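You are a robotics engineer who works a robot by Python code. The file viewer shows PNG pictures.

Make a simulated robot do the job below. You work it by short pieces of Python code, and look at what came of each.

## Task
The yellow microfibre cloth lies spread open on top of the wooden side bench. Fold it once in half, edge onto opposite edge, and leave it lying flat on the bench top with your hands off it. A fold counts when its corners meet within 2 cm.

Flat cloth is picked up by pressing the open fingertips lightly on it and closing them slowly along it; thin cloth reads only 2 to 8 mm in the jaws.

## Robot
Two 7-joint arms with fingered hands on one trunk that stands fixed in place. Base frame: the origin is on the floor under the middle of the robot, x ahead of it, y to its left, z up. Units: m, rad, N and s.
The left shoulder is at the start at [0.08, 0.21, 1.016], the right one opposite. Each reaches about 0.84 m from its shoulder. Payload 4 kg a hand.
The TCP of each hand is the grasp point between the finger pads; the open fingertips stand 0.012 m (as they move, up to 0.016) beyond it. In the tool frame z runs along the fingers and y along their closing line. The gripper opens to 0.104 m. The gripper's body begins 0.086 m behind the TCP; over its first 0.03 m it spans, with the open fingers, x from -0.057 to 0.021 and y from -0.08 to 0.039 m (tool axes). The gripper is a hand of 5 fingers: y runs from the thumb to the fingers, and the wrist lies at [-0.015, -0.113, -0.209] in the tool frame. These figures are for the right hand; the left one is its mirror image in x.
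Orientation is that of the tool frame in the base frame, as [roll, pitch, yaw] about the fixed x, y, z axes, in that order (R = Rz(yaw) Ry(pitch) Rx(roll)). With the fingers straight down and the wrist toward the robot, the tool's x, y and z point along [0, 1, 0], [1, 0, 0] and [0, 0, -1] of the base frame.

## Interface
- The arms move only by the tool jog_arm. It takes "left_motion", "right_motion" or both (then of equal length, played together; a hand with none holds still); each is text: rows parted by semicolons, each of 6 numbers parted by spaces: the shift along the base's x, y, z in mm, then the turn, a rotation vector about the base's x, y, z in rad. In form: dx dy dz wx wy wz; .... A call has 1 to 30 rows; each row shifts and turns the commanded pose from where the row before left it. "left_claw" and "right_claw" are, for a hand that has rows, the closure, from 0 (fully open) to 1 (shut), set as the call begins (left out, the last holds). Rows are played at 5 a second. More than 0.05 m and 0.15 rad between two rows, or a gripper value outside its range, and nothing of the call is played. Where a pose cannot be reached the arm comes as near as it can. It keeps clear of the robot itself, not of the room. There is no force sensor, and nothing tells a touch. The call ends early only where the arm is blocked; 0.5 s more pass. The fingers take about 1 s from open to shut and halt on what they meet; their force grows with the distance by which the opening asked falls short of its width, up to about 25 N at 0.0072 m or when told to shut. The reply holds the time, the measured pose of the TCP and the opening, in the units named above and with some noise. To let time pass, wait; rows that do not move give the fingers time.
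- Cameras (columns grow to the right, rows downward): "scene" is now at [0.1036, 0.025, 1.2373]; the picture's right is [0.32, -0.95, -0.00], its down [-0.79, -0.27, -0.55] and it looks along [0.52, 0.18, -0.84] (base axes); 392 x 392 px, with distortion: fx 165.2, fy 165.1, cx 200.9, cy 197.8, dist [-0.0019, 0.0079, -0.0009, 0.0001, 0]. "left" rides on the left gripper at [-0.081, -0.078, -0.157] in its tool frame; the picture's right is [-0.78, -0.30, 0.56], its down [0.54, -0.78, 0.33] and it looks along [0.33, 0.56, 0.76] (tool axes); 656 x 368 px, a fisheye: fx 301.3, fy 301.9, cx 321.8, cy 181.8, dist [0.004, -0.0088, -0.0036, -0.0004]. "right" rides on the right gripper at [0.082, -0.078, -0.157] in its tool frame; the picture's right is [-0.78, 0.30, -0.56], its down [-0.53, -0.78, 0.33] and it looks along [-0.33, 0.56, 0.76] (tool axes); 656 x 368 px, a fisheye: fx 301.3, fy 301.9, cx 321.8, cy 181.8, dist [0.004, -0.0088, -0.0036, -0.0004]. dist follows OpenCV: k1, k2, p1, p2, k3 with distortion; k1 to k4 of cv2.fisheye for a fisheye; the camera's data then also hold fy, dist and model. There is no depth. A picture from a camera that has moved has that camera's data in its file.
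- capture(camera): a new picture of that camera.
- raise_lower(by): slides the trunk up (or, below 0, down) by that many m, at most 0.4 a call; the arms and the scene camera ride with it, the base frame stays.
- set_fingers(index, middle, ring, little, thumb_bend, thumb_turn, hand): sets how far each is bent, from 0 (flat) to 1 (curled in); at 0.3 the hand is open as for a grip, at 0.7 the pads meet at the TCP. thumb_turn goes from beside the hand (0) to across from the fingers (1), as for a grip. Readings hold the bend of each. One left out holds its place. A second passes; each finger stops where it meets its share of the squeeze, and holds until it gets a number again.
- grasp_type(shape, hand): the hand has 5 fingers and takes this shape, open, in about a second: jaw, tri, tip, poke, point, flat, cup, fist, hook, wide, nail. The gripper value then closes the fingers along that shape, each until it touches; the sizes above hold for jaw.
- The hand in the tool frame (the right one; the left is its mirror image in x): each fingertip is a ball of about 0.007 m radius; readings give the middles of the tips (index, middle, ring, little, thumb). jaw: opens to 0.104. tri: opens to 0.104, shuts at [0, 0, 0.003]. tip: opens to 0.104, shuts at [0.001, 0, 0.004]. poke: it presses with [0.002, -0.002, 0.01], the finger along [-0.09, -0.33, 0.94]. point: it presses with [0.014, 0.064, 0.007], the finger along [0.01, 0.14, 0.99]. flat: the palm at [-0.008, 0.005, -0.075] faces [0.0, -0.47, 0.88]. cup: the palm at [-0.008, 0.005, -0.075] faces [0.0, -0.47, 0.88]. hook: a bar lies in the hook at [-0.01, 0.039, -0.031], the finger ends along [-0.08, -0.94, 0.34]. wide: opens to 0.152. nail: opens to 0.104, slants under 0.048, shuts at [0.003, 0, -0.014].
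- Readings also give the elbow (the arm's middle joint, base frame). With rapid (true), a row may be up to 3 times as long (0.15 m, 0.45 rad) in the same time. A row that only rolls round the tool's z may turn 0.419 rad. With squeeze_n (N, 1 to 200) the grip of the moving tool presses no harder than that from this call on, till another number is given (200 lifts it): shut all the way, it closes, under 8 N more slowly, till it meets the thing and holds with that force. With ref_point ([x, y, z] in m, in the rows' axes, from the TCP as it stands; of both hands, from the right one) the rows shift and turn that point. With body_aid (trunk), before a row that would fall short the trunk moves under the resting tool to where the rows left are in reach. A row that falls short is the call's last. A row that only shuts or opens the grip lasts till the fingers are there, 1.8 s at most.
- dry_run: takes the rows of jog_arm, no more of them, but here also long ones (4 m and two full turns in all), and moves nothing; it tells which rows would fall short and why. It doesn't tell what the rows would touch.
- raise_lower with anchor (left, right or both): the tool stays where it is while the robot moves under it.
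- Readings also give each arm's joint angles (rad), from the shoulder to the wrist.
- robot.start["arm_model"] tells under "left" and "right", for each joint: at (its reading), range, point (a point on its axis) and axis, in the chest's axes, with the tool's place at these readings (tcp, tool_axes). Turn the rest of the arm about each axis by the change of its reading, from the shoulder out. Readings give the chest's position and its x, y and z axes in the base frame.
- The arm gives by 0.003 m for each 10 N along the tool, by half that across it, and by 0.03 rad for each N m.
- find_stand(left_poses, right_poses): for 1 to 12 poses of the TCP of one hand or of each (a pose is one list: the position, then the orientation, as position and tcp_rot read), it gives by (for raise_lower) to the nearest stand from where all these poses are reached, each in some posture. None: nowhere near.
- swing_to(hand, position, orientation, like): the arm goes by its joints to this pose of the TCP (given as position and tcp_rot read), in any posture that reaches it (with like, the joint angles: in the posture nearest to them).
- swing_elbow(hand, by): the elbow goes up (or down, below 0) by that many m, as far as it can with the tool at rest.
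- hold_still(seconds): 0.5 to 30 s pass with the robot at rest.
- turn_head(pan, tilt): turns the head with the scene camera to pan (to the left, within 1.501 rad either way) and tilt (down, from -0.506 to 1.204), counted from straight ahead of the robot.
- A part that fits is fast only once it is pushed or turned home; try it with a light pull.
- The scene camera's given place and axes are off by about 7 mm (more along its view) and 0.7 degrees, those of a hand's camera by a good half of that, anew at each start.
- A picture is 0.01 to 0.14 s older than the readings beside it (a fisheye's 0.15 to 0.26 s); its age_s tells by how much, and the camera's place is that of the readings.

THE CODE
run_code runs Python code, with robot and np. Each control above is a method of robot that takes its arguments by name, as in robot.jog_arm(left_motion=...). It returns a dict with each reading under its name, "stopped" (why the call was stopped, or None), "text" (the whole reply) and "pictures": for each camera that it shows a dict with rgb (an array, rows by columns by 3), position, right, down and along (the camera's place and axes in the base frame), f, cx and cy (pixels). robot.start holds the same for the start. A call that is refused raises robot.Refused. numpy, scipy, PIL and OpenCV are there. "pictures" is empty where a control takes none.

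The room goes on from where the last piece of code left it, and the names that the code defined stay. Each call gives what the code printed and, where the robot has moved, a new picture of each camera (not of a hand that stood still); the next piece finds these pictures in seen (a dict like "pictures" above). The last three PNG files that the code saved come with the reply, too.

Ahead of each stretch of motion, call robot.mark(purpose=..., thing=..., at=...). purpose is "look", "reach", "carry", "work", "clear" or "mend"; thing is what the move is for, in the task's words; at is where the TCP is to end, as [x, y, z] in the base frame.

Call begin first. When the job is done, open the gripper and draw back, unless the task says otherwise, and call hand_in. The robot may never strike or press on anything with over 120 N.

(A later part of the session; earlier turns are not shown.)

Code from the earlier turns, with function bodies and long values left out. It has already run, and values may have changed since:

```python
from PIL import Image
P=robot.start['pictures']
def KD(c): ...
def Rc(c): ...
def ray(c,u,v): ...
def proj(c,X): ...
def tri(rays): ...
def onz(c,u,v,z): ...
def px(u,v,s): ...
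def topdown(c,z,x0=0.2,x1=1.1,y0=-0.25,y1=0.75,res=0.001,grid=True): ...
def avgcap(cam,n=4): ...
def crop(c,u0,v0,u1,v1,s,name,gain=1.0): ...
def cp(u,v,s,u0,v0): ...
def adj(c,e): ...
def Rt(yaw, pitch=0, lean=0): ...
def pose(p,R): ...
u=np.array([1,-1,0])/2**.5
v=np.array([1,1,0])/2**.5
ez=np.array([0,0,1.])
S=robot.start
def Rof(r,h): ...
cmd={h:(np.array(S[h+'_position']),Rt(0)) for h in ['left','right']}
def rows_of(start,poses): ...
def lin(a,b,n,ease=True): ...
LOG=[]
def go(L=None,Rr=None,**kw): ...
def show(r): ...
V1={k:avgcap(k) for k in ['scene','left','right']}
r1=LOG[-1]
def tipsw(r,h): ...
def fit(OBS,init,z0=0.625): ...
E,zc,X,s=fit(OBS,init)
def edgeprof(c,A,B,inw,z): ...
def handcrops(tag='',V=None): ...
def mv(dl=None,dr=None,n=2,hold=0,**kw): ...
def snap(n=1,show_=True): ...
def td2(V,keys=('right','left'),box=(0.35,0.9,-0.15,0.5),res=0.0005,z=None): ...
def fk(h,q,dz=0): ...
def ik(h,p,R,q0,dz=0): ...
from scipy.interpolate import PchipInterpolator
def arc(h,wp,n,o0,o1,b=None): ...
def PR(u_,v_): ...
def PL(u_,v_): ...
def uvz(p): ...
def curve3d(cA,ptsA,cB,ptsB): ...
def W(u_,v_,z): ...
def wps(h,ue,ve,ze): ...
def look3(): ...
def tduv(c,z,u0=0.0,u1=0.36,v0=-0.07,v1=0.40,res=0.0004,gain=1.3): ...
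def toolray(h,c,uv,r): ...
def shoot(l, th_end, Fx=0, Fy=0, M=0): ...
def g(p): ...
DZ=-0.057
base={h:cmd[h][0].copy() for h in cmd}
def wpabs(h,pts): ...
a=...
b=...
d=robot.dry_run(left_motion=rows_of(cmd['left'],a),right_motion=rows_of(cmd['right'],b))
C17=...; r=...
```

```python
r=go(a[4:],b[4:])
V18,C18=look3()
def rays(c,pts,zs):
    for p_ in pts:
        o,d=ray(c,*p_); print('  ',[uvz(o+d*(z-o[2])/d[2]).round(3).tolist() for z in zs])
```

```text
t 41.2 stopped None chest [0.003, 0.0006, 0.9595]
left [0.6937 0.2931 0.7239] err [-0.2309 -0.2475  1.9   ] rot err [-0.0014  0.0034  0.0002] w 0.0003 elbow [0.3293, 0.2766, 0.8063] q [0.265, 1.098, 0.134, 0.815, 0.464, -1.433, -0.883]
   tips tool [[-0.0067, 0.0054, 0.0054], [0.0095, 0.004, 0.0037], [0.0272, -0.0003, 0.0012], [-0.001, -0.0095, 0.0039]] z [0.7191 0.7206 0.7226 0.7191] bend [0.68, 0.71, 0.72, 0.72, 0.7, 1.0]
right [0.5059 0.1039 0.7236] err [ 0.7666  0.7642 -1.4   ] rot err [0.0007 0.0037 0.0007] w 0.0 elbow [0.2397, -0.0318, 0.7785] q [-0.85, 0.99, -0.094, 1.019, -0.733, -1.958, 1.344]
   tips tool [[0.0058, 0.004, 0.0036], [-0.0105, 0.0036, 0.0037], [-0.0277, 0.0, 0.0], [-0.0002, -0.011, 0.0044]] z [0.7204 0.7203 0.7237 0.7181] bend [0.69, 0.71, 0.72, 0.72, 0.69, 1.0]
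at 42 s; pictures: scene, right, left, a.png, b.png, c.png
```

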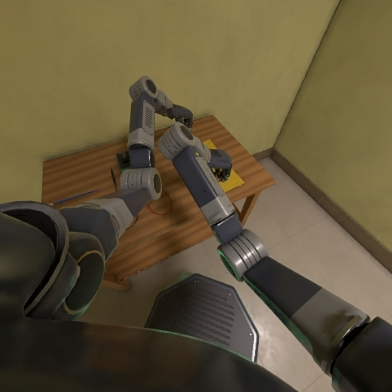

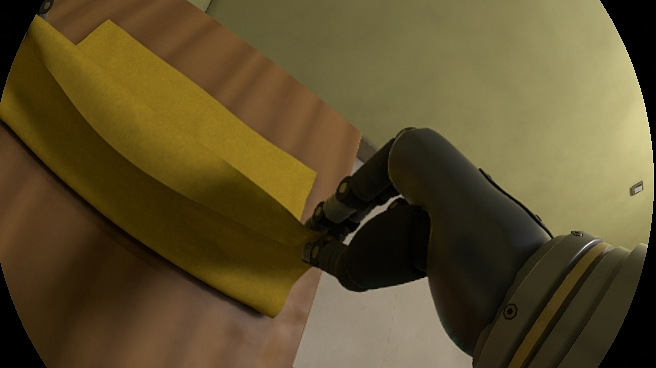

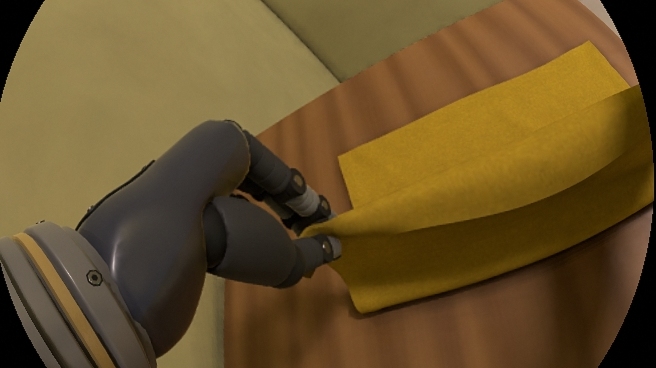

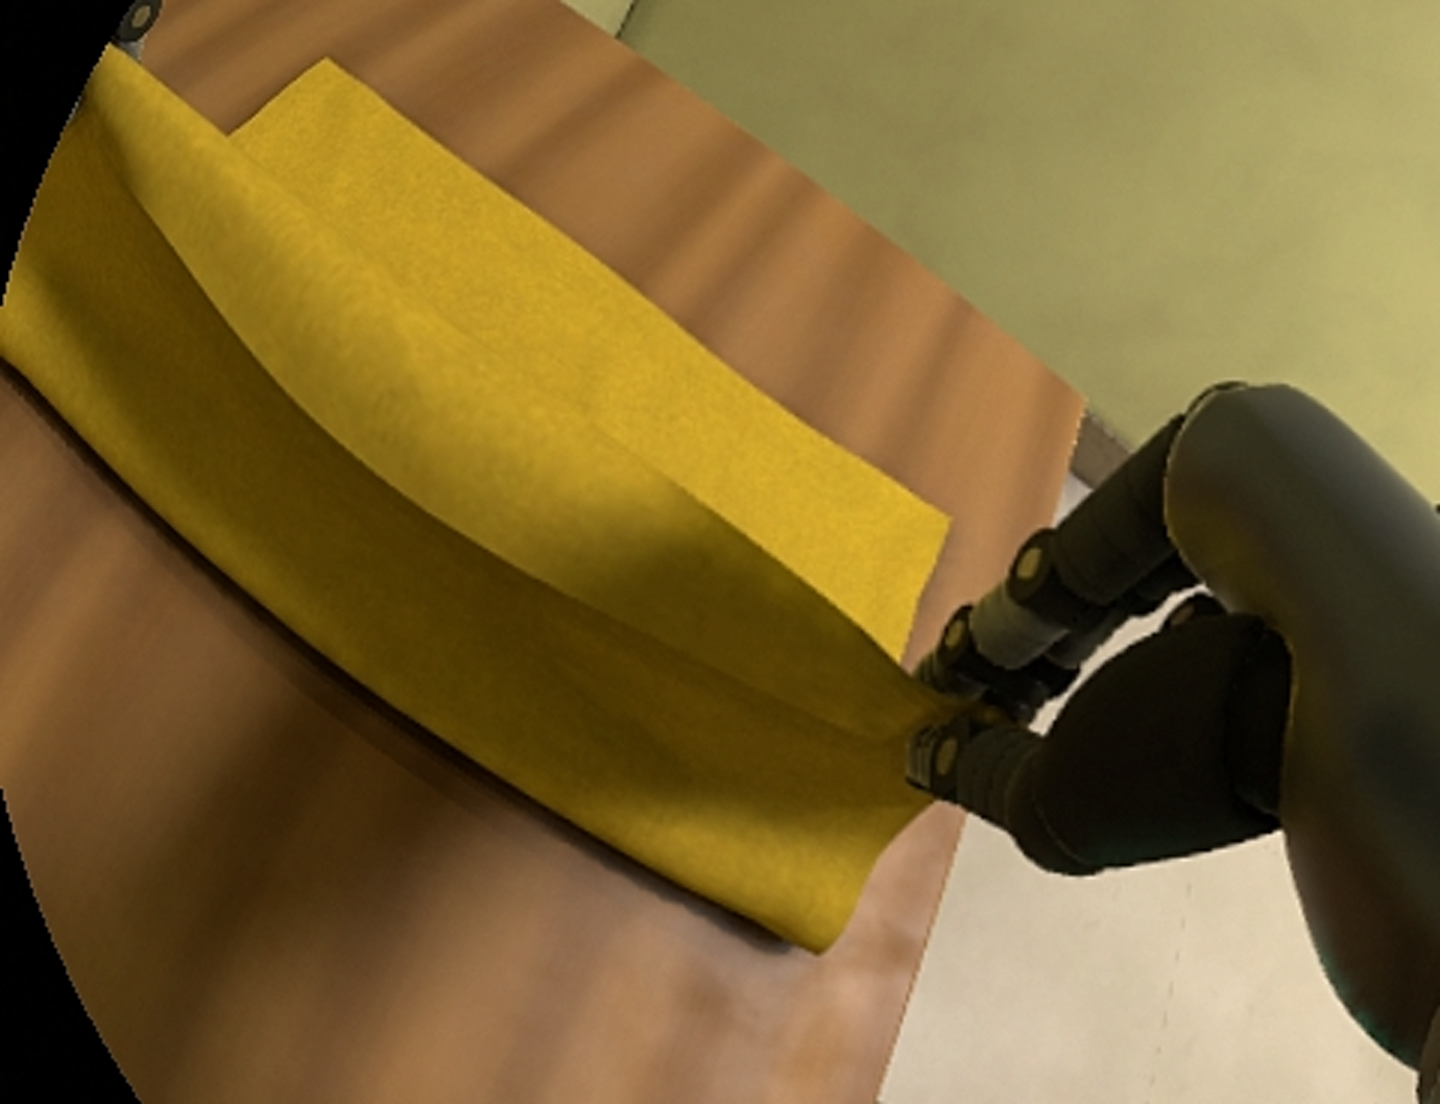

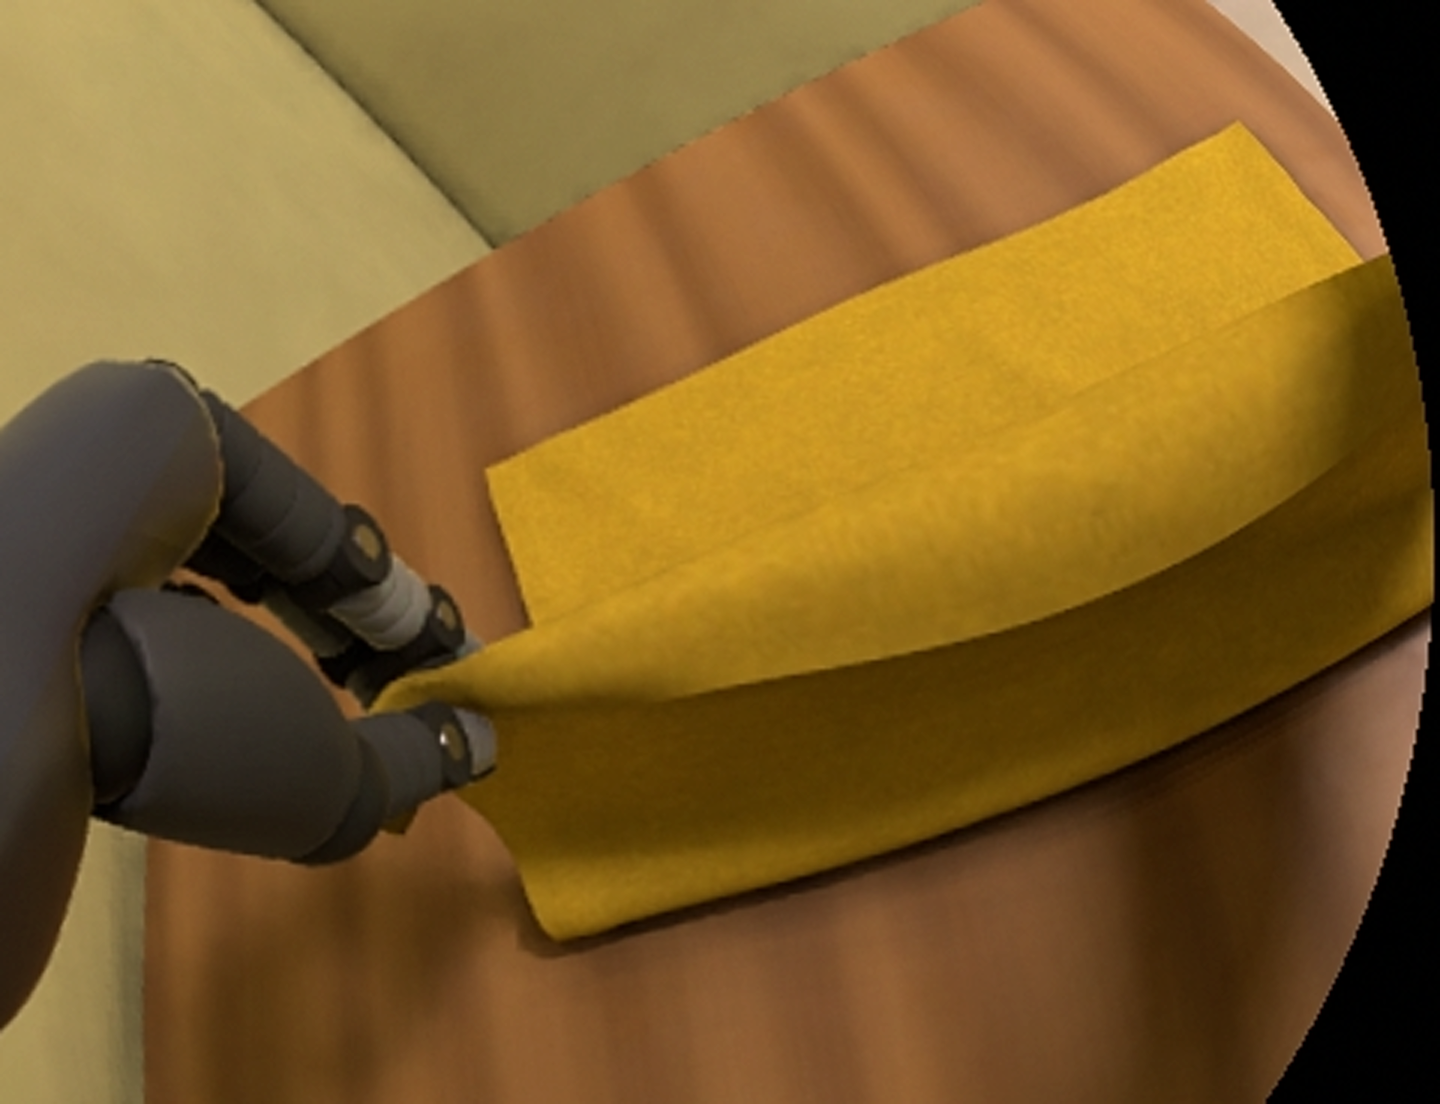

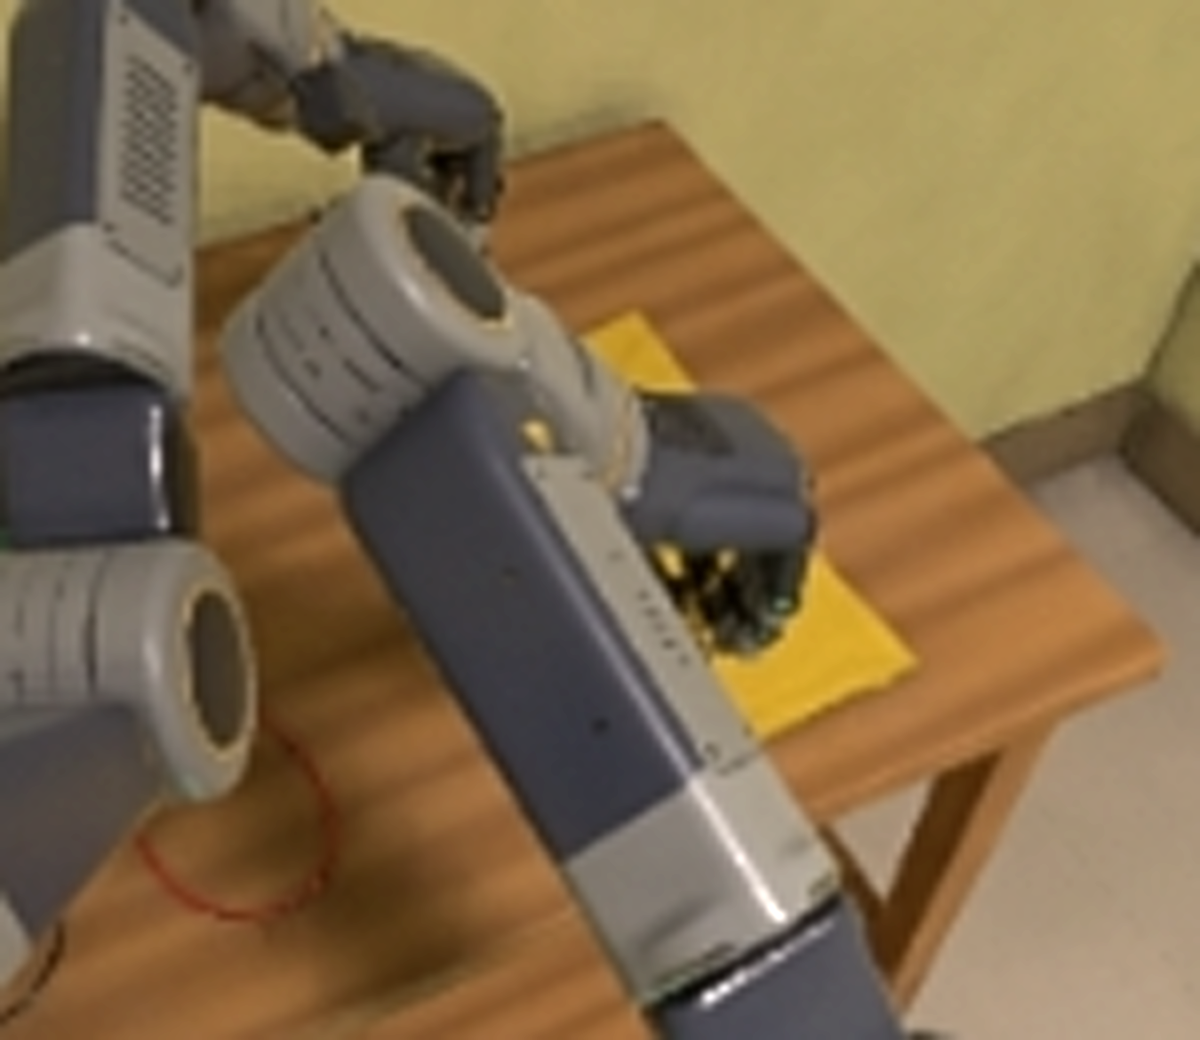

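```python
zs=(0.6244,0.635,0.645)
print('foldR'); rays(C18['right'],[PR(5,362),PR(200,553),PR(500,778),PR(818,955)],zs)
print('foldL'); rays(C18['left'],[PL(560,941),PL(800,875),PL(1100,778),PL(1428,605)],zs)
print('corners'); rays(C18['right'],[PR(326,57),PR(952,518)],zs); rays(C18['left'],[PL(486,469),PL(1240,121)],zs)
eR=[(130,190),(200,295),(280,390),(400,490),(520,570),(650,640),(780,705)]
eL=[(660,702),(800,675),(950,645),(1100,595),(1240,530),(1330,470),(1400,410)]
print('edge'); curve3d(C18['right'],[PR(*p_) for p_ in eR],C18['left'],[PL(*p_) for p_ in eL])
print('edge17'); curve3d(C17['right'],[PR(*p_) for p_ in [(90,210),(170,330),(260,430),(380,530),(500,595),(620,650)]],C17['left'],[PL(*p_) for p_ in [(520,725),(620,737),(800,728),(1000,704),(1150,668),(1280,610),(1400,540)]])
print('fold17');rays(C17['right'],[PR(5,615),PR(200,780),PR(500,975),PR(855,1102)],zs); rays(C17['left'],[PL(450,1096),PL(1000,1062),PL(1350,942)],zs)
for h in ['left','right']: print(h,uvz(np.array(LOG[-1][h+'_position'])),'cam',uvz(C18[h]['position']))
```

```text
foldR
   [[0.087, 0.311, 0.624], [0.084, 0.303, 0.635], [0.082, 0.294, 0.645]]
   [[0.088, 0.208, 0.624], [0.086, 0.204, 0.635], [0.083, 0.2, 0.645]]
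   [[0.088, 0.101, 0.624], [0.085, 0.101, 0.635], [0.083, 0.101, 0.645]]
   [[0.088, -0.005, 0.624], [0.085, -0.0, 0.635], [0.083, 0.004, 0.645]]
foldL
   [[0.085, 0.322, 0.624], [0.084, 0.316, 0.635], [0.082, 0.311, 0.645]]
   [[0.088, 0.248, 0.624], [0.086, 0.246, 0.635], [0.085, 0.244, 0.645]]
   [[0.087, 0.165, 0.624], [0.085, 0.166, 0.635], [0.083, 0.168, 0.645]]
   [[0.087, 0.053, 0.624], [0.086, 0.059, 0.635], [0.084, 0.065, 0.645]]
corners
   [[0.264, 0.33, 0.624], [0.254, 0.321, 0.635], [0.245, 0.312, 0.645]]
   [[0.264, 0.005, 0.624], [0.254, 0.01, 0.635], [0.244, 0.014, 0.645]]
   [[0.262, 0.328, 0.624], [0.252, 0.322, 0.635], [0.243, 0.317, 0.645]]
   [[0.262, 0.005, 0.624], [0.253, 0.013, 0.635], [0.244, 0.021, 0.645]]
edge
[[0.1, 0.228, 0.74]]
[[0.115, 0.225, 0.695]]
[[0.105, 0.185, 0.707]]
[[0.101, 0.149, 0.713]]
[[0.103, 0.12, 0.712]]
[[0.108, 0.091, 0.71]]
[]
edge17
[[0.204, 0.29, 0.633], [0.169, 0.221, 0.711]]
[[0.174, 0.207, 0.682]]
[[0.172, 0.178, 0.68]]
[[0.173, 0.149, 0.673]]
[[0.174, 0.122, 0.678]]
[]
fold17
   [[0.115, 0.229, 0.624], [0.115, 0.223, 0.635], [0.115, 0.218, 0.645]]
   [[0.117, 0.164, 0.624], [0.117, 0.161, 0.635], [0.117, 0.159, 0.645]]
   [[0.116, 0.085, 0.624], [0.116, 0.087, 0.635], [0.116, 0.088, 0.645]]
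   [[0.121, -0.008, 0.624], [0.121, -0.002, 0.635], [0.121, 0.004, 0.645]]
   [[0.113, 0.324, 0.624], [0.114, 0.317, 0.635], [0.115, 0.31, 0.645]]
   [[0.113, 0.193, 0.624], [0.114, 0.193, 0.635], [0.115, 0.193, 0.645]]
   [[0.115, 0.113, 0.624], [0.116, 0.117, 0.635], [0.117, 0.121, 0.645]]
left [0.125  0.2957 0.7239] cam [0.0497 0.1962 0.8653]
right [0.126  0.0291 0.7236] cam [0.0279 0.1075 0.8744]
at 42 s; pictures: none, as the robot has not moved
```

```python
base={h:cmd[h][0].copy() for h in cmd}
a=arc('left',wpabs('left',[(0.155,0.2965,0.706),(0.18,0.297,0.680),(0.197,0.297,0.656),(0.203,0.297,0.6425)]),10,(-33,6),(-30,7))
b=arc('right',wpabs('right',[(0.148,0.029,0.713),(0.162,0.031,0.698),(0.170,0.032,0.686)]),10,(-43,6),(-43,0))
d=robot.dry_run(left_motion=rows_of(cmd['left'],a),right_motion=rows_of(cmd['right'],b)); print(d['text'][:200])
if d['text'].startswith('every row'):
    robot.mark(purpose='mend',thing='yellow microfibre cloth',at=[float(x) for x in a[-1][0]])
    r=go(a,b)
    V19,C19=look3()
    Image.fromarray(tduv(C19['left'],0.632,u0=0.05,u1=0.33,res=0.00035)).save('c.png')
```

```text
every row is in reach
left fingertips at the last pose, as now bent (base frame): [[0.751, 0.23, 0.64], [0.759, 0.245, 0.641], [0.764, 0.263, 0.644], [0.772, 0.276, 0.657], [0.741, 0.243, 0.639]]
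righ
t 44.6 stopped None chest [0.0031, 0.0003, 0.9595]
left [0.7496 0.2385 0.6446] err [-0.1924 -0.4003  2.1   ] rot err [0.0001 0.0041 0.0008] w 0.0003 elbow [0.3408, 0.251, 0.8218] q [0.166, 1.155, 0.134, 0.422, 0.454, -1.037, -0.902]
   tips tool [[-0.0067, 0.0054, 0.0054], [0.0105, 0.0043, 0.0053], [0.0272, -0.0003, 0.0012], [-0.001, -0.0095, 0.0039]] z [0.6399 0.6398 0.6433 0.6396] bend [0.68, 0.71, 0.72, 0.72, 0.7, 1.0]
right [0.5394 0.0745 0.6854] err [ 0.3254 -0.3515 -0.6   ] rot err [-0.0004  0.0025 -0.0023] w 0.0 elbow [0.2509, -0.0528, 0.7679] q [-0.756, 0.951, -0.026, 0.995, -0.653, -1.841, 1.307]
   tips tool [[0.0058, 0.004, 0.0036], [-0.0105, 0.0036, 0.0037], [-0.0277, 0.0, 0.0], [-0.0002, -0.011, 0.0044]] z [0.6818 0.6817 0.6855 0.681 ] bend [0.7, 0.71, 0.72, 0.72, 0.69, 1.0]
at 45 s; pictures: scene, right, left, a.png, b.png, c.png
```

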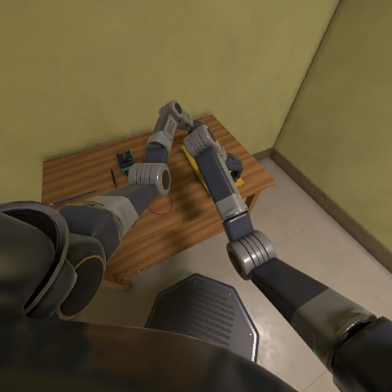

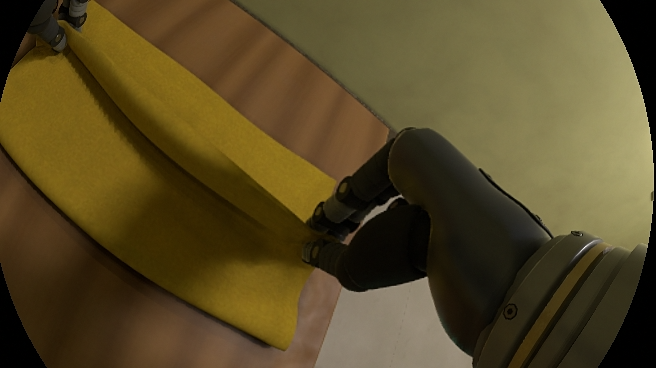

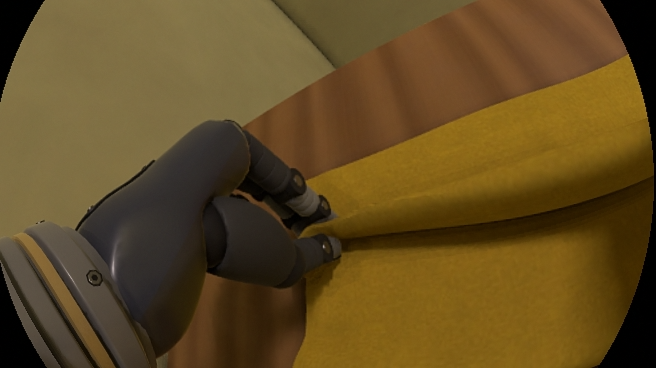

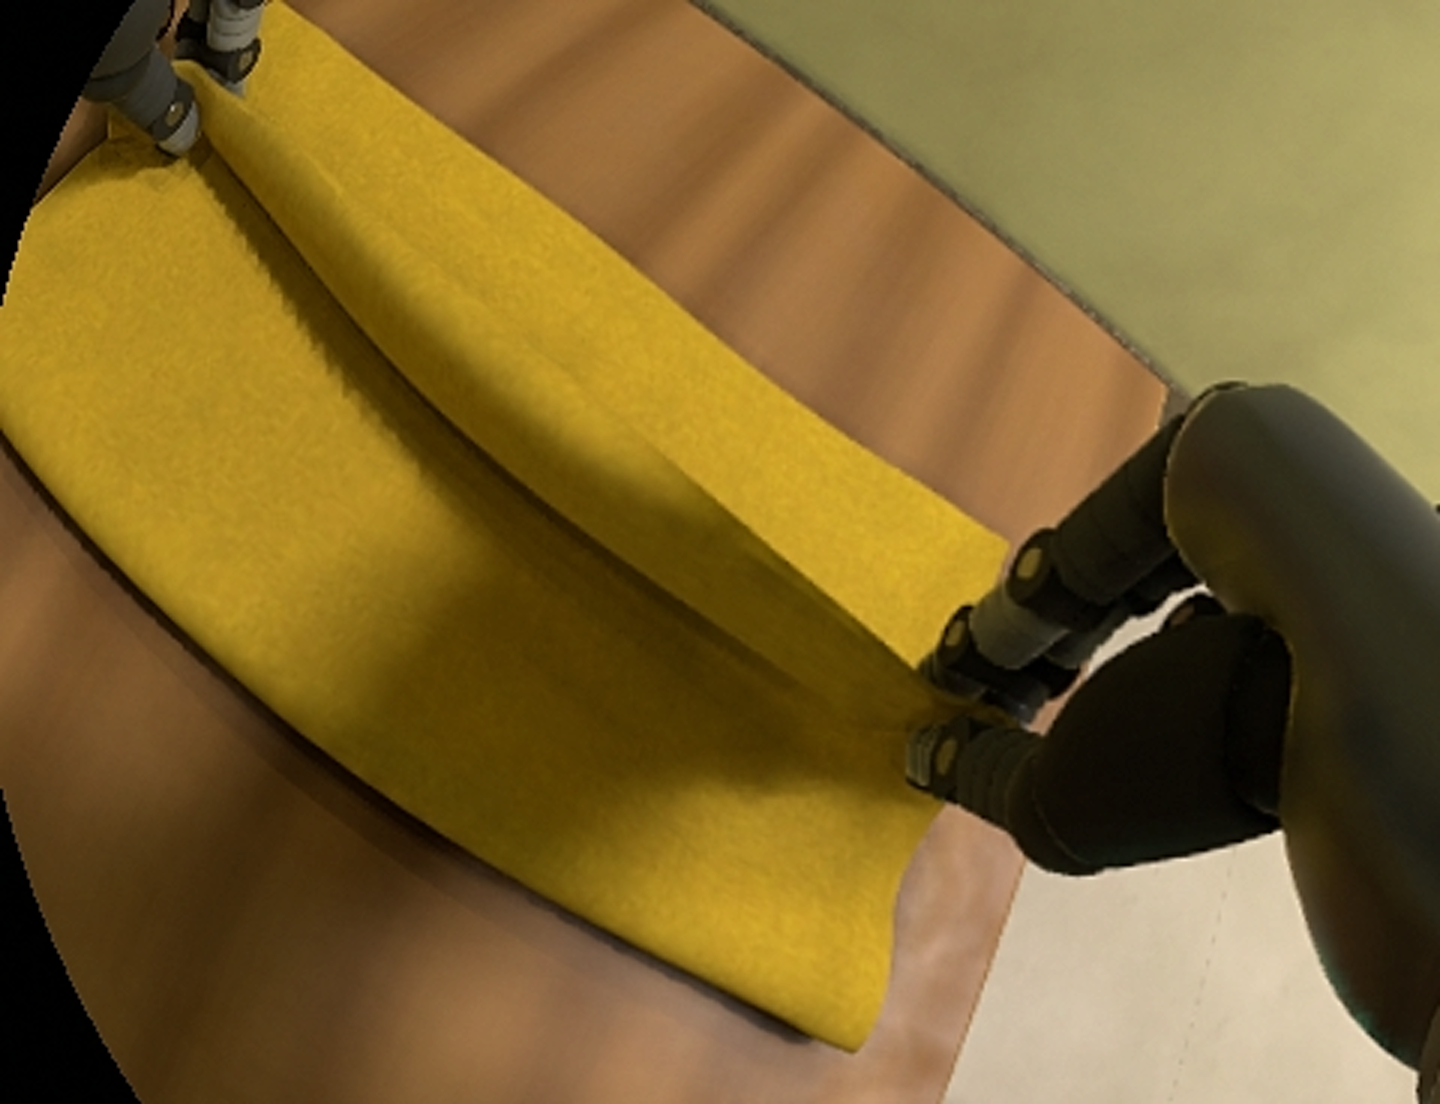

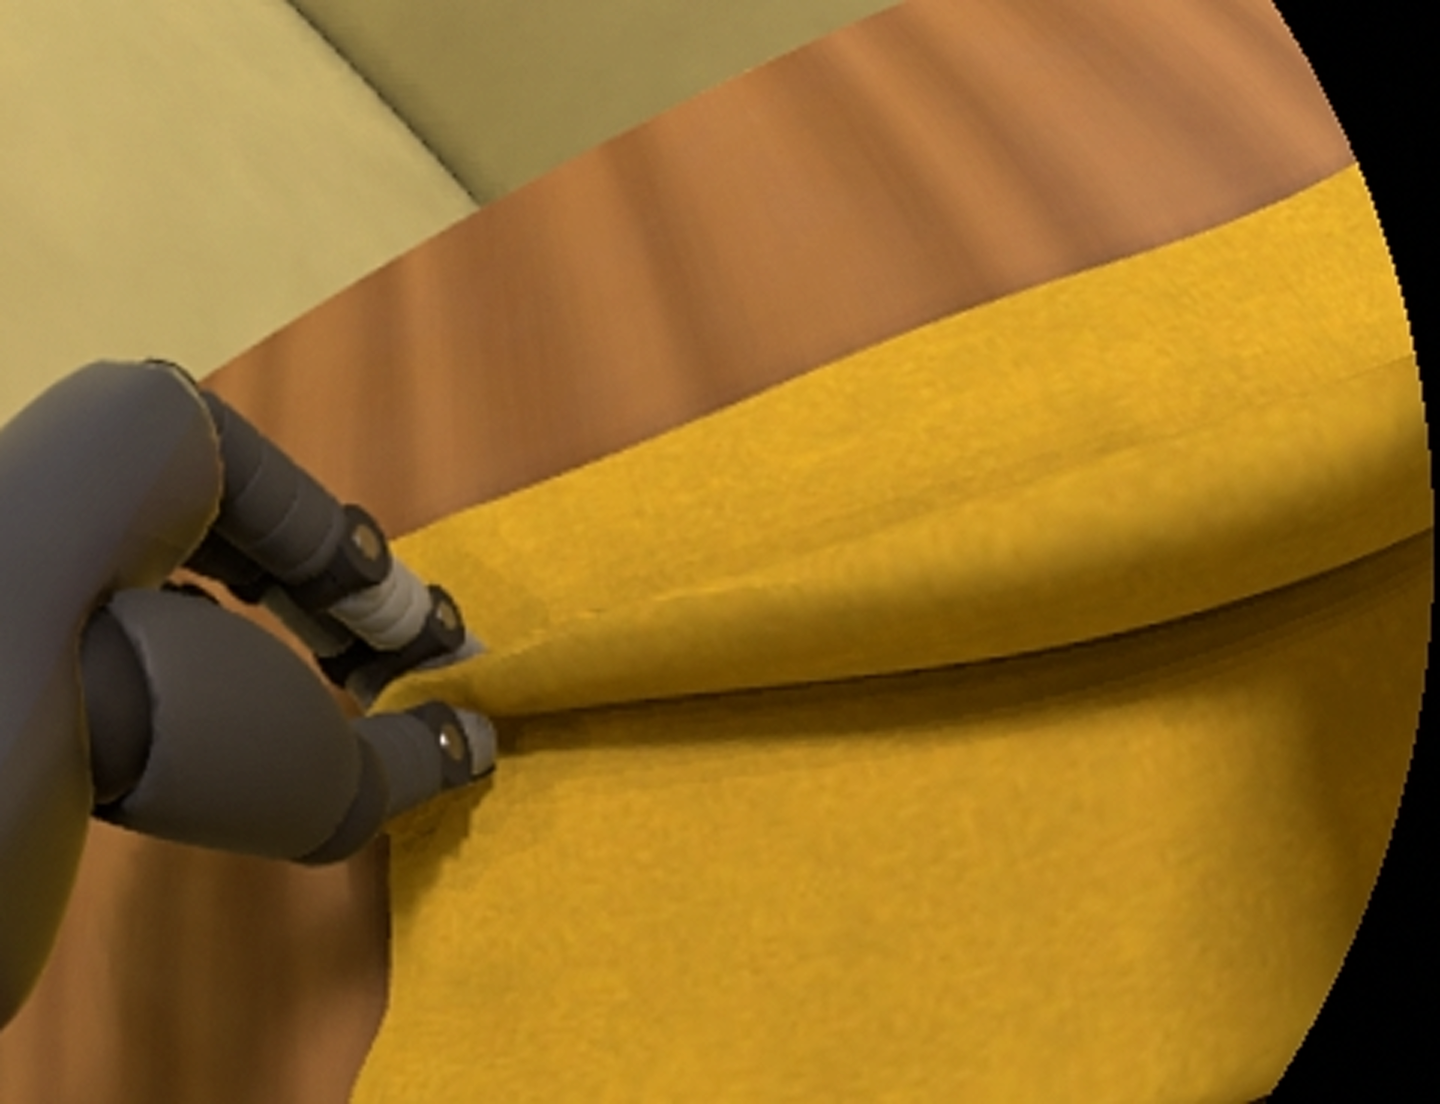

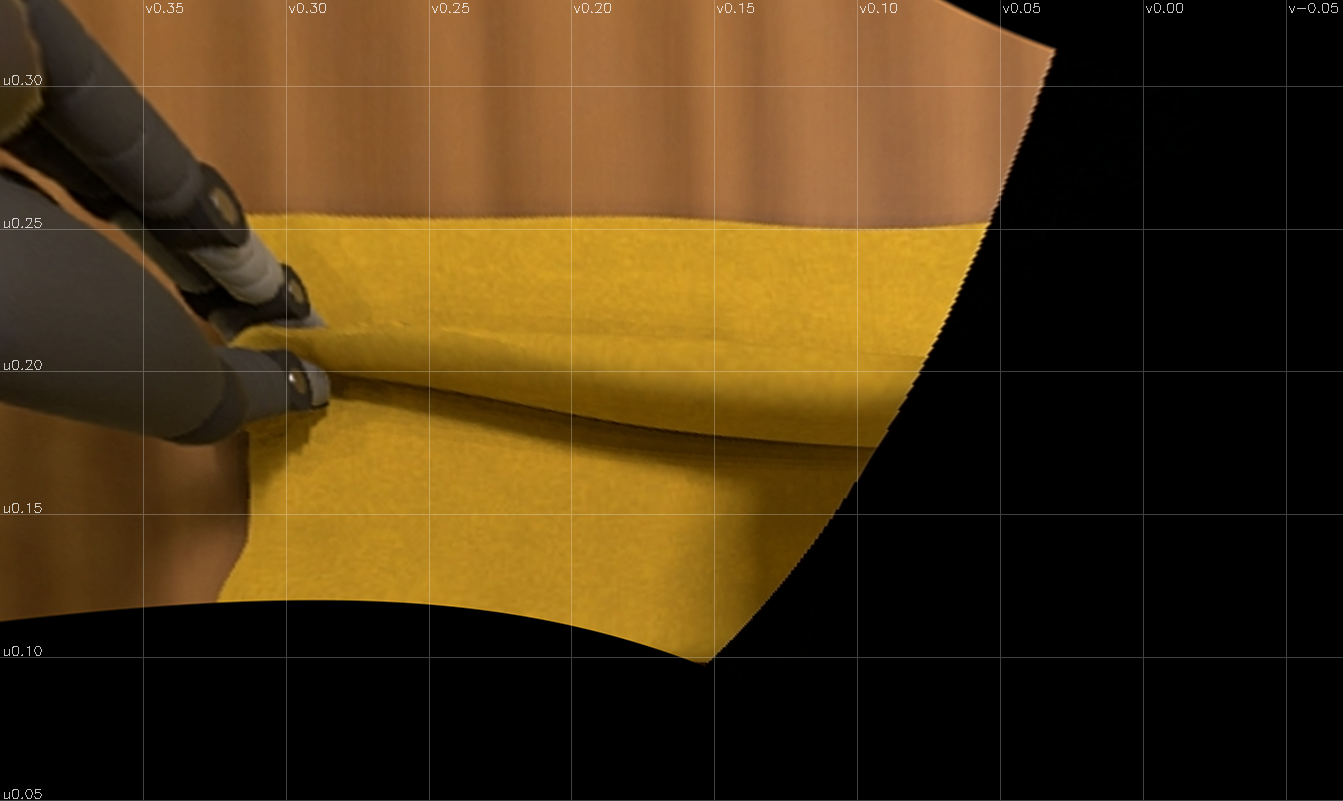

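```python
print('foldR'); rays(C19['right'],[PR(3,432),PR(200,650),PR(500,872),PR(855,1052)],zs)
print('corners'); rays(C19['right'],[PR(1008,541)],zs)
eR=[(215,160),(260,212),(330,295),(400,372),(480,450),(560,513),(650,577),(740,640),(830,700)]
eL=[(500,718),(620,705),(800,684),(1000,657),(1150,622),(1280,582),(1430,527)]
print('edge'); curve3d(C19['right'],[PR(*p_) for p_ in eR],C19['left'],[PL(*p_) for p_ in eL])
for h in ['left','right']: print(h,uvz(np.array(LOG[-1][h+'_position'])),'cam',uvz(C19[h]['position']))
rays(C19['right'],[PR(*p_) for p_ in eR],(0.635,0.645,0.655,0.665,0.675))
print('crest');rays(C19['right'],[PR(*p_) for p_ in [(340,190),(450,290),(580,385),(700,490),(850,615)]],(0.635,0.645,0.655,0.665,0.675))
crop(V19['scene'],165,115,260,210,11,'c.png',1.4)
```

```text
foldR
   [[0.103, 0.269, 0.624], [0.102, 0.261, 0.635], [0.101, 0.254, 0.645]]
   [[0.099, 0.182, 0.624], [0.099, 0.178, 0.635], [0.098, 0.175, 0.645]]
   [[0.098, 0.094, 0.624], [0.097, 0.094, 0.635], [0.097, 0.095, 0.645]]
   [[0.097, -0.008, 0.624], [0.097, -0.002, 0.635], [0.096, 0.003, 0.645]]
corners
   [[0.263, 0.006, 0.624], [0.254, 0.012, 0.635], [0.246, 0.016, 0.645]]
edge
[[0.205, 0.287, 0.617]]
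[[0.189, 0.243, 0.642]]
[[0.176, 0.201, 0.658]]
[[0.172, 0.173, 0.658]]
[[0.172, 0.149, 0.649]]
[[0.166, 0.124, 0.662]]
[]
[]
[]
left [0.2031 0.2966 0.6446] cam [0.1302 0.1907 0.7848]
right [0.1705 0.032  0.6854] cam [0.0882 0.111  0.844 ]
   [[0.196, 0.273, 0.635], [0.191, 0.266, 0.645], [0.186, 0.258, 0.655], [0.181, 0.25, 0.665], [0.175, 0.242, 0.675]]
   [[0.193, 0.247, 0.635], [0.188, 0.241, 0.645], [0.183, 0.234, 0.655], [0.178, 0.228, 0.665], [0.173, 0.221, 0.675]]
   [[0.187, 0.211, 0.635], [0.182, 0.207, 0.645], [0.178, 0.202, 0.655], [0.173, 0.197, 0.665], [0.168, 0.192, 0.675]]
   [[0.182, 0.181, 0.635], [0.178, 0.178, 0.645], [0.173, 0.175, 0.655], [0.169, 0.171, 0.665], [0.164, 0.168, 0.675]]
   [[0.179, 0.152, 0.635], [0.174, 0.15, 0.645], [0.17, 0.148, 0.655], [0.166, 0.146, 0.665], [0.161, 0.144, 0.675]]
   [[0.178, 0.126, 0.635], [0.173, 0.125, 0.645], [0.169, 0.124, 0.655], [0.165, 0.124, 0.665], [0.161, 0.123, 0.675]]
   [[0.177, 0.098, 0.635], [0.173, 0.099, 0.645], [0.169, 0.099, 0.655], [0.165, 0.1, 0.665], [0.16, 0.101, 0.675]]
   [[0.177, 0.071, 0.635], [0.173, 0.072, 0.645], [0.168, 0.074, 0.655], [0.164, 0.076, 0.665], [0.16, 0.078, 0.675]]
   [[0.177, 0.042, 0.635], [0.172, 0.045, 0.645], [0.168, 0.049, 0.655], [0.164, 0.052, 0.665], [0.16, 0.055, 0.675]]
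crest
   [[0.213, 0.235, 0.635], [0.207, 0.229, 0.645], [0.201, 0.223, 0.655], [0.195, 0.217, 0.665], [0.189, 0.211, 0.675]]
   [[0.21, 0.187, 0.635], [0.204, 0.183, 0.645], [0.198, 0.18, 0.655], [0.192, 0.176, 0.665], [0.186, 0.172, 0.675]]
   [[0.21, 0.142, 0.635], [0.204, 0.14, 0.645], [0.199, 0.139, 0.655], [0.193, 0.137, 0.665], [0.187, 0.136, 0.675]]
   [[0.206, 0.099, 0.635], [0.2, 0.1, 0.645], [0.195, 0.101, 0.655], [0.189, 0.101, 0.665], [0.183, 0.102, 0.675]]
   [[0.201, 0.047, 0.635], [0.195, 0.05, 0.645], [0.19, 0.053, 0.655], [0.185, 0.056, 0.665], [0.179, 0.059, 0.675]]
at 45 s; pictures: c.png
```

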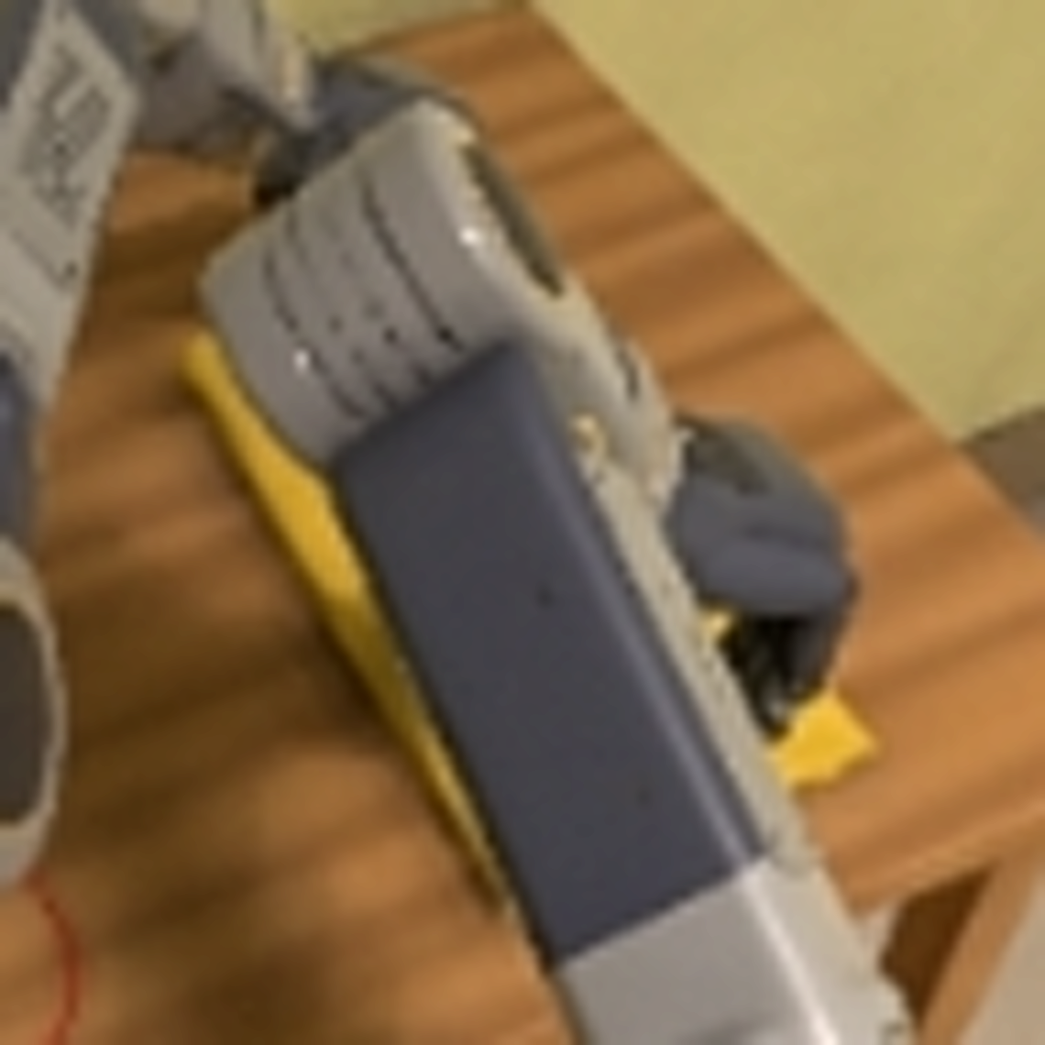

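```python
def toolpt(h,c,uv,xs):
    k=-1 if h=='left' else 1
    Rtc=np.array([[-0.78,0.30*k,-0.56*k],[-0.535*k,-0.78,0.33],[-0.33*k,0.56,0.76]]).T
    o,d=ray(c,*uv); d=Rtc@(Rc(c).T@d); o=np.array([0.0815*k,-0.078,-0.157])+Rtc@E[h][:3]
    return o+d*(xs-o[0])/d[0]
print('bend .3',toolpt('left',P['left'],px(690,620,2),-0.009),S['left_fingertips'][4])
print('bend .49',toolpt('left',V1['left'],cp(355,880,3,220,0),-0.009),r1['left_fingertips'][4])
print('bend .7',toolpt('left',V19['left'],PL(453,742),-0.010),LOG[-1]['left_fingertips'][4])
r=LOG[-1]; qL=np.array(r['left_joint angles']);qR=np.array(r['right_joint angles'])
_,_,ptsR=fk('right',qR,DZ); camR=cmd['right'][0]+cmd['right'][1]@np.array([0.082,-0.078,-0.157]); print('right wrist',uvz(ptsR[5]),'cam',uvz(camR),'elbow',uvz(ptsR[3]))
def atthumb(pt,R_,th): return (np.array(pt)-R_@np.array(th),R_)
th=[0,-0.037,0.003]
for yaw,pit in [(-45,35),(-45,45),(-55,40),(-35,40)]:
    for pt in [W(0.145,0.17,0.648),W(0.23,0.17,0.66),W(0.23,0.30,0.65),W(0.27,0.31,0.64),W(0.23,0.02,0.65)]:
        p_,R_=atthumb(pt,Rt(yaw,pit),th); q,e,pts=ik('left',p_,R_,qL,DZ)
        print(yaw,pit,uvz(pt).round(3),q.round(2),round(e,1),'elb',pts[3].round(2),'wr',uvz(pts[5]).round(2),'cam',uvz(p_+R_@np.array([-0.081,-0.078,-0.157])).round(2))
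```

```text
bend .3 [-0.009  -0.0543 -0.0149] [0.0004, -0.0589, 0.0026]
bend .49 [-0.009  -0.0447 -0.0157] [0.0001, -0.0371, 0.0027]
bend .7 [-0.01   -0.017  -0.0125] [-0.001, -0.0095, 0.0039]
right wrist [0.0549 0.0106 0.8976] cam [0.0892 0.1112 0.843 ] elbow [ 0.054  -0.261   0.7686]
-45 35 [0.145 0.17  0.648] [ 0.11  0.59  0.27  1.2   1.01 -1.25 -1.24] 0.0 elb [0.23 0.22 0.7 ] wr [-0.04  0.19  0.78] cam [0.02 0.09 0.76]
-45 35 [0.23 0.17 0.66] [-0.01  0.76  0.27  0.97  0.95 -1.09 -1.23] 0.0 elb [0.27 0.2  0.73] wr [0.05 0.19 0.79] cam [0.1  0.09 0.77]
-45 35 [0.23 0.3  0.65] [ 0.24  1.25  0.56  0.04  0.82 -0.95 -1.72] 9.4 elb [0.35 0.27 0.85] wr [0.04 0.3  0.78] cam [0.1  0.22 0.76]
-45 35 [0.27 0.31 0.64] [ 0.17  1.25  0.64  0.04  0.78 -0.82 -1.73] 26.9 elb [0.36 0.25 0.85] wr [0.07 0.28 0.78] cam [0.14 0.23 0.75]
-45 35 [0.23 0.02 0.65] [-0.13  0.39  0.02  1.48  0.85 -0.9  -0.86] 0.0 elb [0.17 0.2  0.67] wr [0.05 0.04 0.78] cam [ 0.1  -0.06  0.76]
-45 45 [0.145 0.17  0.648] [ 0.09  0.54  0.37  1.17  1.2  -1.24 -1.41] 0.0 elb [0.22 0.22 0.69] wr [-0.06  0.19  0.74] cam [0.   0.09 0.73]
-45 45 [0.23 0.17 0.66] [-0.03  0.7   0.38  0.96  1.14 -1.08 -1.43] 0.0 elb [0.26 0.2  0.72] wr [0.03 0.19 0.76] cam [0.09 0.09 0.74]
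-45 45 [0.23 0.3  0.65] [ 0.27  1.2   0.65  0.04  0.96 -1.01 -1.89] 10.0 elb [0.35 0.27 0.84] wr [0.02 0.3  0.75] cam [0.09 0.22 0.73]
-45 45 [0.27 0.31 0.64] [ 0.2   1.2   0.68  0.04  0.96 -0.88 -1.91] 26.7 elb [0.35 0.25 0.84] wr [0.05 0.28 0.75] cam [0.13 0.23 0.72]
-45 45 [0.23 0.02 0.65] [-0.13  0.3   0.05  1.47  1.14 -0.78 -1.13] 0.0 elb [0.15 0.2  0.67] wr [0.03 0.04 0.75] cam [ 0.09 -0.06  0.73]
-55 40 [0.145 0.17  0.648] [ 0.14  0.68  0.36  1.02  1.11 -1.43 -1.44] 0.0 elb [0.25 0.23 0.71] wr [-0.04  0.22  0.76] cam [-0.    0.11  0.74]
-55 40 [0.23 0.17 0.66] [ 0.03  0.85  0.38  0.78  1.04 -1.26 -1.47] 0.0 elb [0.29 0.21 0.75] wr [0.04 0.22 0.77] cam [0.08 0.11 0.76]
-55 40 [0.23 0.3  0.65] [ 0.26  1.24  0.63  0.04  0.82 -1.08 -1.82] 22.9 elb [0.35 0.27 0.85] wr [0.03 0.3  0.78] cam [0.08 0.24 0.75]
-55 40 [0.27 0.31 0.64] [ 0.2   1.23  0.68  0.04  0.79 -0.96 -1.84] 39.2 elb [0.36 0.25 0.85] wr [0.06 0.28 0.77] cam [0.12 0.25 0.74]
-55 40 [0.23 0.02 0.65] [-0.12  0.43  0.1   1.37  1.12 -1.04 -1.16] 0.0 elb [0.19 0.2  0.68] wr [0.04 0.07 0.76] cam [ 0.08 -0.04  0.75]
-35 40 [0.145 0.17  0.648] [ 0.08  0.46  0.26  1.33  1.05 -1.04 -1.19] 0.0 elb [0.2  0.21 0.68] wr [-0.05  0.15  0.76] cam [0.03 0.07 0.74]
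-35 40 [0.23 0.17 0.66] [-0.04  0.63  0.25  1.12  0.98 -0.88 -1.15] 0.0 elb [0.24 0.2  0.7 ] wr [0.04 0.15 0.77] cam [0.11 0.07 0.76]
-35 40 [0.23 0.3  0.65] [ 0.18  1.12  0.54  0.25  0.96 -0.9  -1.68] 0.0 elb [0.34 0.25 0.81] wr [0.04 0.28 0.76] cam [0.11 0.2  0.75]
-35 40 [0.27 0.31 0.64] [ 0.17  1.21  0.65  0.04  0.95 -0.73 -1.82] 13.4 elb [0.35 0.24 0.84] wr [0.07 0.27 0.76] cam [0.15 0.21 0.74]
-35 40 [0.23 0.02 0.65] [-0.16  0.28 -0.02  1.56  0.73 -0.65 -0.72] 0.0 elb [0.14 0.2  0.66] wr [0.04 0.   0.76] cam [ 0.11 -0.08  0.75]
at 45 s; pictures: none, as the robot has not moved
```

```python
def path(h,keys,n):
    # keys: (u,v,z,yaw,pitch) of the TCP; starts from the commanded pose
    K=np.array(keys,float); s=np.r_[0,np.cumsum(np.linalg.norm(np.diff(K*[1,1,1,0.002,0.002],axis=0),axis=1))]; f=PchipInterpolator(s/s[-1],K); out=[]
    for i in range(1,n+1):
        t=i/n; t=0.6*t+0.4*t*t*(3-2*t); w=f(t); out.append((W(*w[:3]),Rt(w[3],w[4])))
    return out
def thk(u_,v_,z_,yaw,pit,th=(0,-0.037,0.003)):
    p_,_=atthumb(W(u_,v_,z_),Rt(yaw,pit),th); return (*uvz(p_),yaw,pit)
def curk(h):
    p_,R_=cmd[h]; y=R_[:,1]; return (*uvz(p_),np.degrees(np.arctan2(y[1],y[0])),np.degrees(np.arcsin(y[2])))
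a=path('left',[curk('left'),(0.203,0.297,0.668,-31,10),thk(0.158,0.27,0.674,-38,25),thk(0.143,0.225,0.668,-44,35),thk(0.140,0.17,0.657,-45,36)],13)
for p_,R_ in a: cam=p_+R_@np.array([-0.081,-0.078,-0.157]); print(uvz(p_).round(3),uvz(p_+R_@np.array(th)).round(3),round(np.linalg.norm(cam-camR),3))
d=robot.dry_run(left_motion=rows_of(cmd['left'],a)); print(d['text'][:300])
if d['text'].startswith('every row'):
    robot.mark(purpose='mend',thing='yellow microfibre cloth',at=[float(x) for x in a[-1][0]])
    r=go(a,None,left_claw=0.45)
    V20,C20=look3()
```

```text
[0.203 0.297 0.654] [0.168 0.288 0.646] 0.101
[0.203 0.297 0.665] [0.168 0.288 0.656] 0.096
[0.202 0.295 0.675] [0.167 0.287 0.664] 0.09
[0.198 0.289 0.685] [0.164 0.282 0.671] 0.082
[0.192 0.278 0.692] [0.16  0.274 0.674] 0.08
[0.187 0.267 0.692] [0.155 0.264 0.673] 0.085
[0.18  0.252 0.692] [0.15  0.251 0.67 ] 0.093
[0.174 0.236 0.692] [0.145 0.236 0.669] 0.1
[0.171 0.221 0.691] [0.143 0.221 0.668] 0.102
[0.17  0.206 0.69 ] [0.141 0.206 0.666] 0.103
[0.169 0.193 0.687] [0.141 0.193 0.663] 0.106
[0.168 0.18  0.684] [0.14 0.18 0.66] 0.11
[0.168 0.17  0.681] [0.14  0.17  0.657] 0.113
every row is in reach
left fingertips at the last pose, as now bent (base frame): [[0.635, 0.164, 0.682], [0.647, 0.176, 0.682], [0.656, 0.193, 0.683], [0.662, 0.208, 0.694], [0.631, 0.177, 0.674]]
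t 47.8 stopped None chest [0.0027, 0.0003, 0.9595]
left [0.636  0.1761 0.6819] err [0.6385 2.3739 0.7249] rot err [0.0019 0.0019 0.0016] w 0.0568 elbow [0.2318, 0.2146, 0.6999] q [0.077, 0.592, 0.358, 1.244, 0.981, -1.304, -1.236]
   tips tool [[-0.0058, 0.0364, 0.004], [0.0109, 0.0348, 0.0041], [0.0274, 0.0354, 0.0002], [-0.0003, -0.0375, 0.0037]] z [0.7    0.699  0.7025 0.6569] bend [0.48, 0.48, 0.48, 0.48, 0.48, 1.0]
right [0.5392 0.0745 0.6854] err [ 0.1254 -0.3515 -0.6   ] rot err [-0.0004  0.0025 -0.0023] w 0.0 elbow [0.2509, -0.0528, 0.7679] q [-0.756, 0.951, -0.026, 0.993, -0.653, -1.841, 1.307]
   tips tool [[0.0058, 0.004, 0.0036], [-0.0105, 0.0036, 0.0037], [-0.0277, 0.0, 0.0], [-0.0002, -0.011, 0.0044]] z [0.6818 0.6817 0.6855 0.681 ] bend [0.7, 0.71, 0.72, 0.72, 0.69, 1.0]
at 48 s; pictures: scene, left, a.png, b.png, c.png
```

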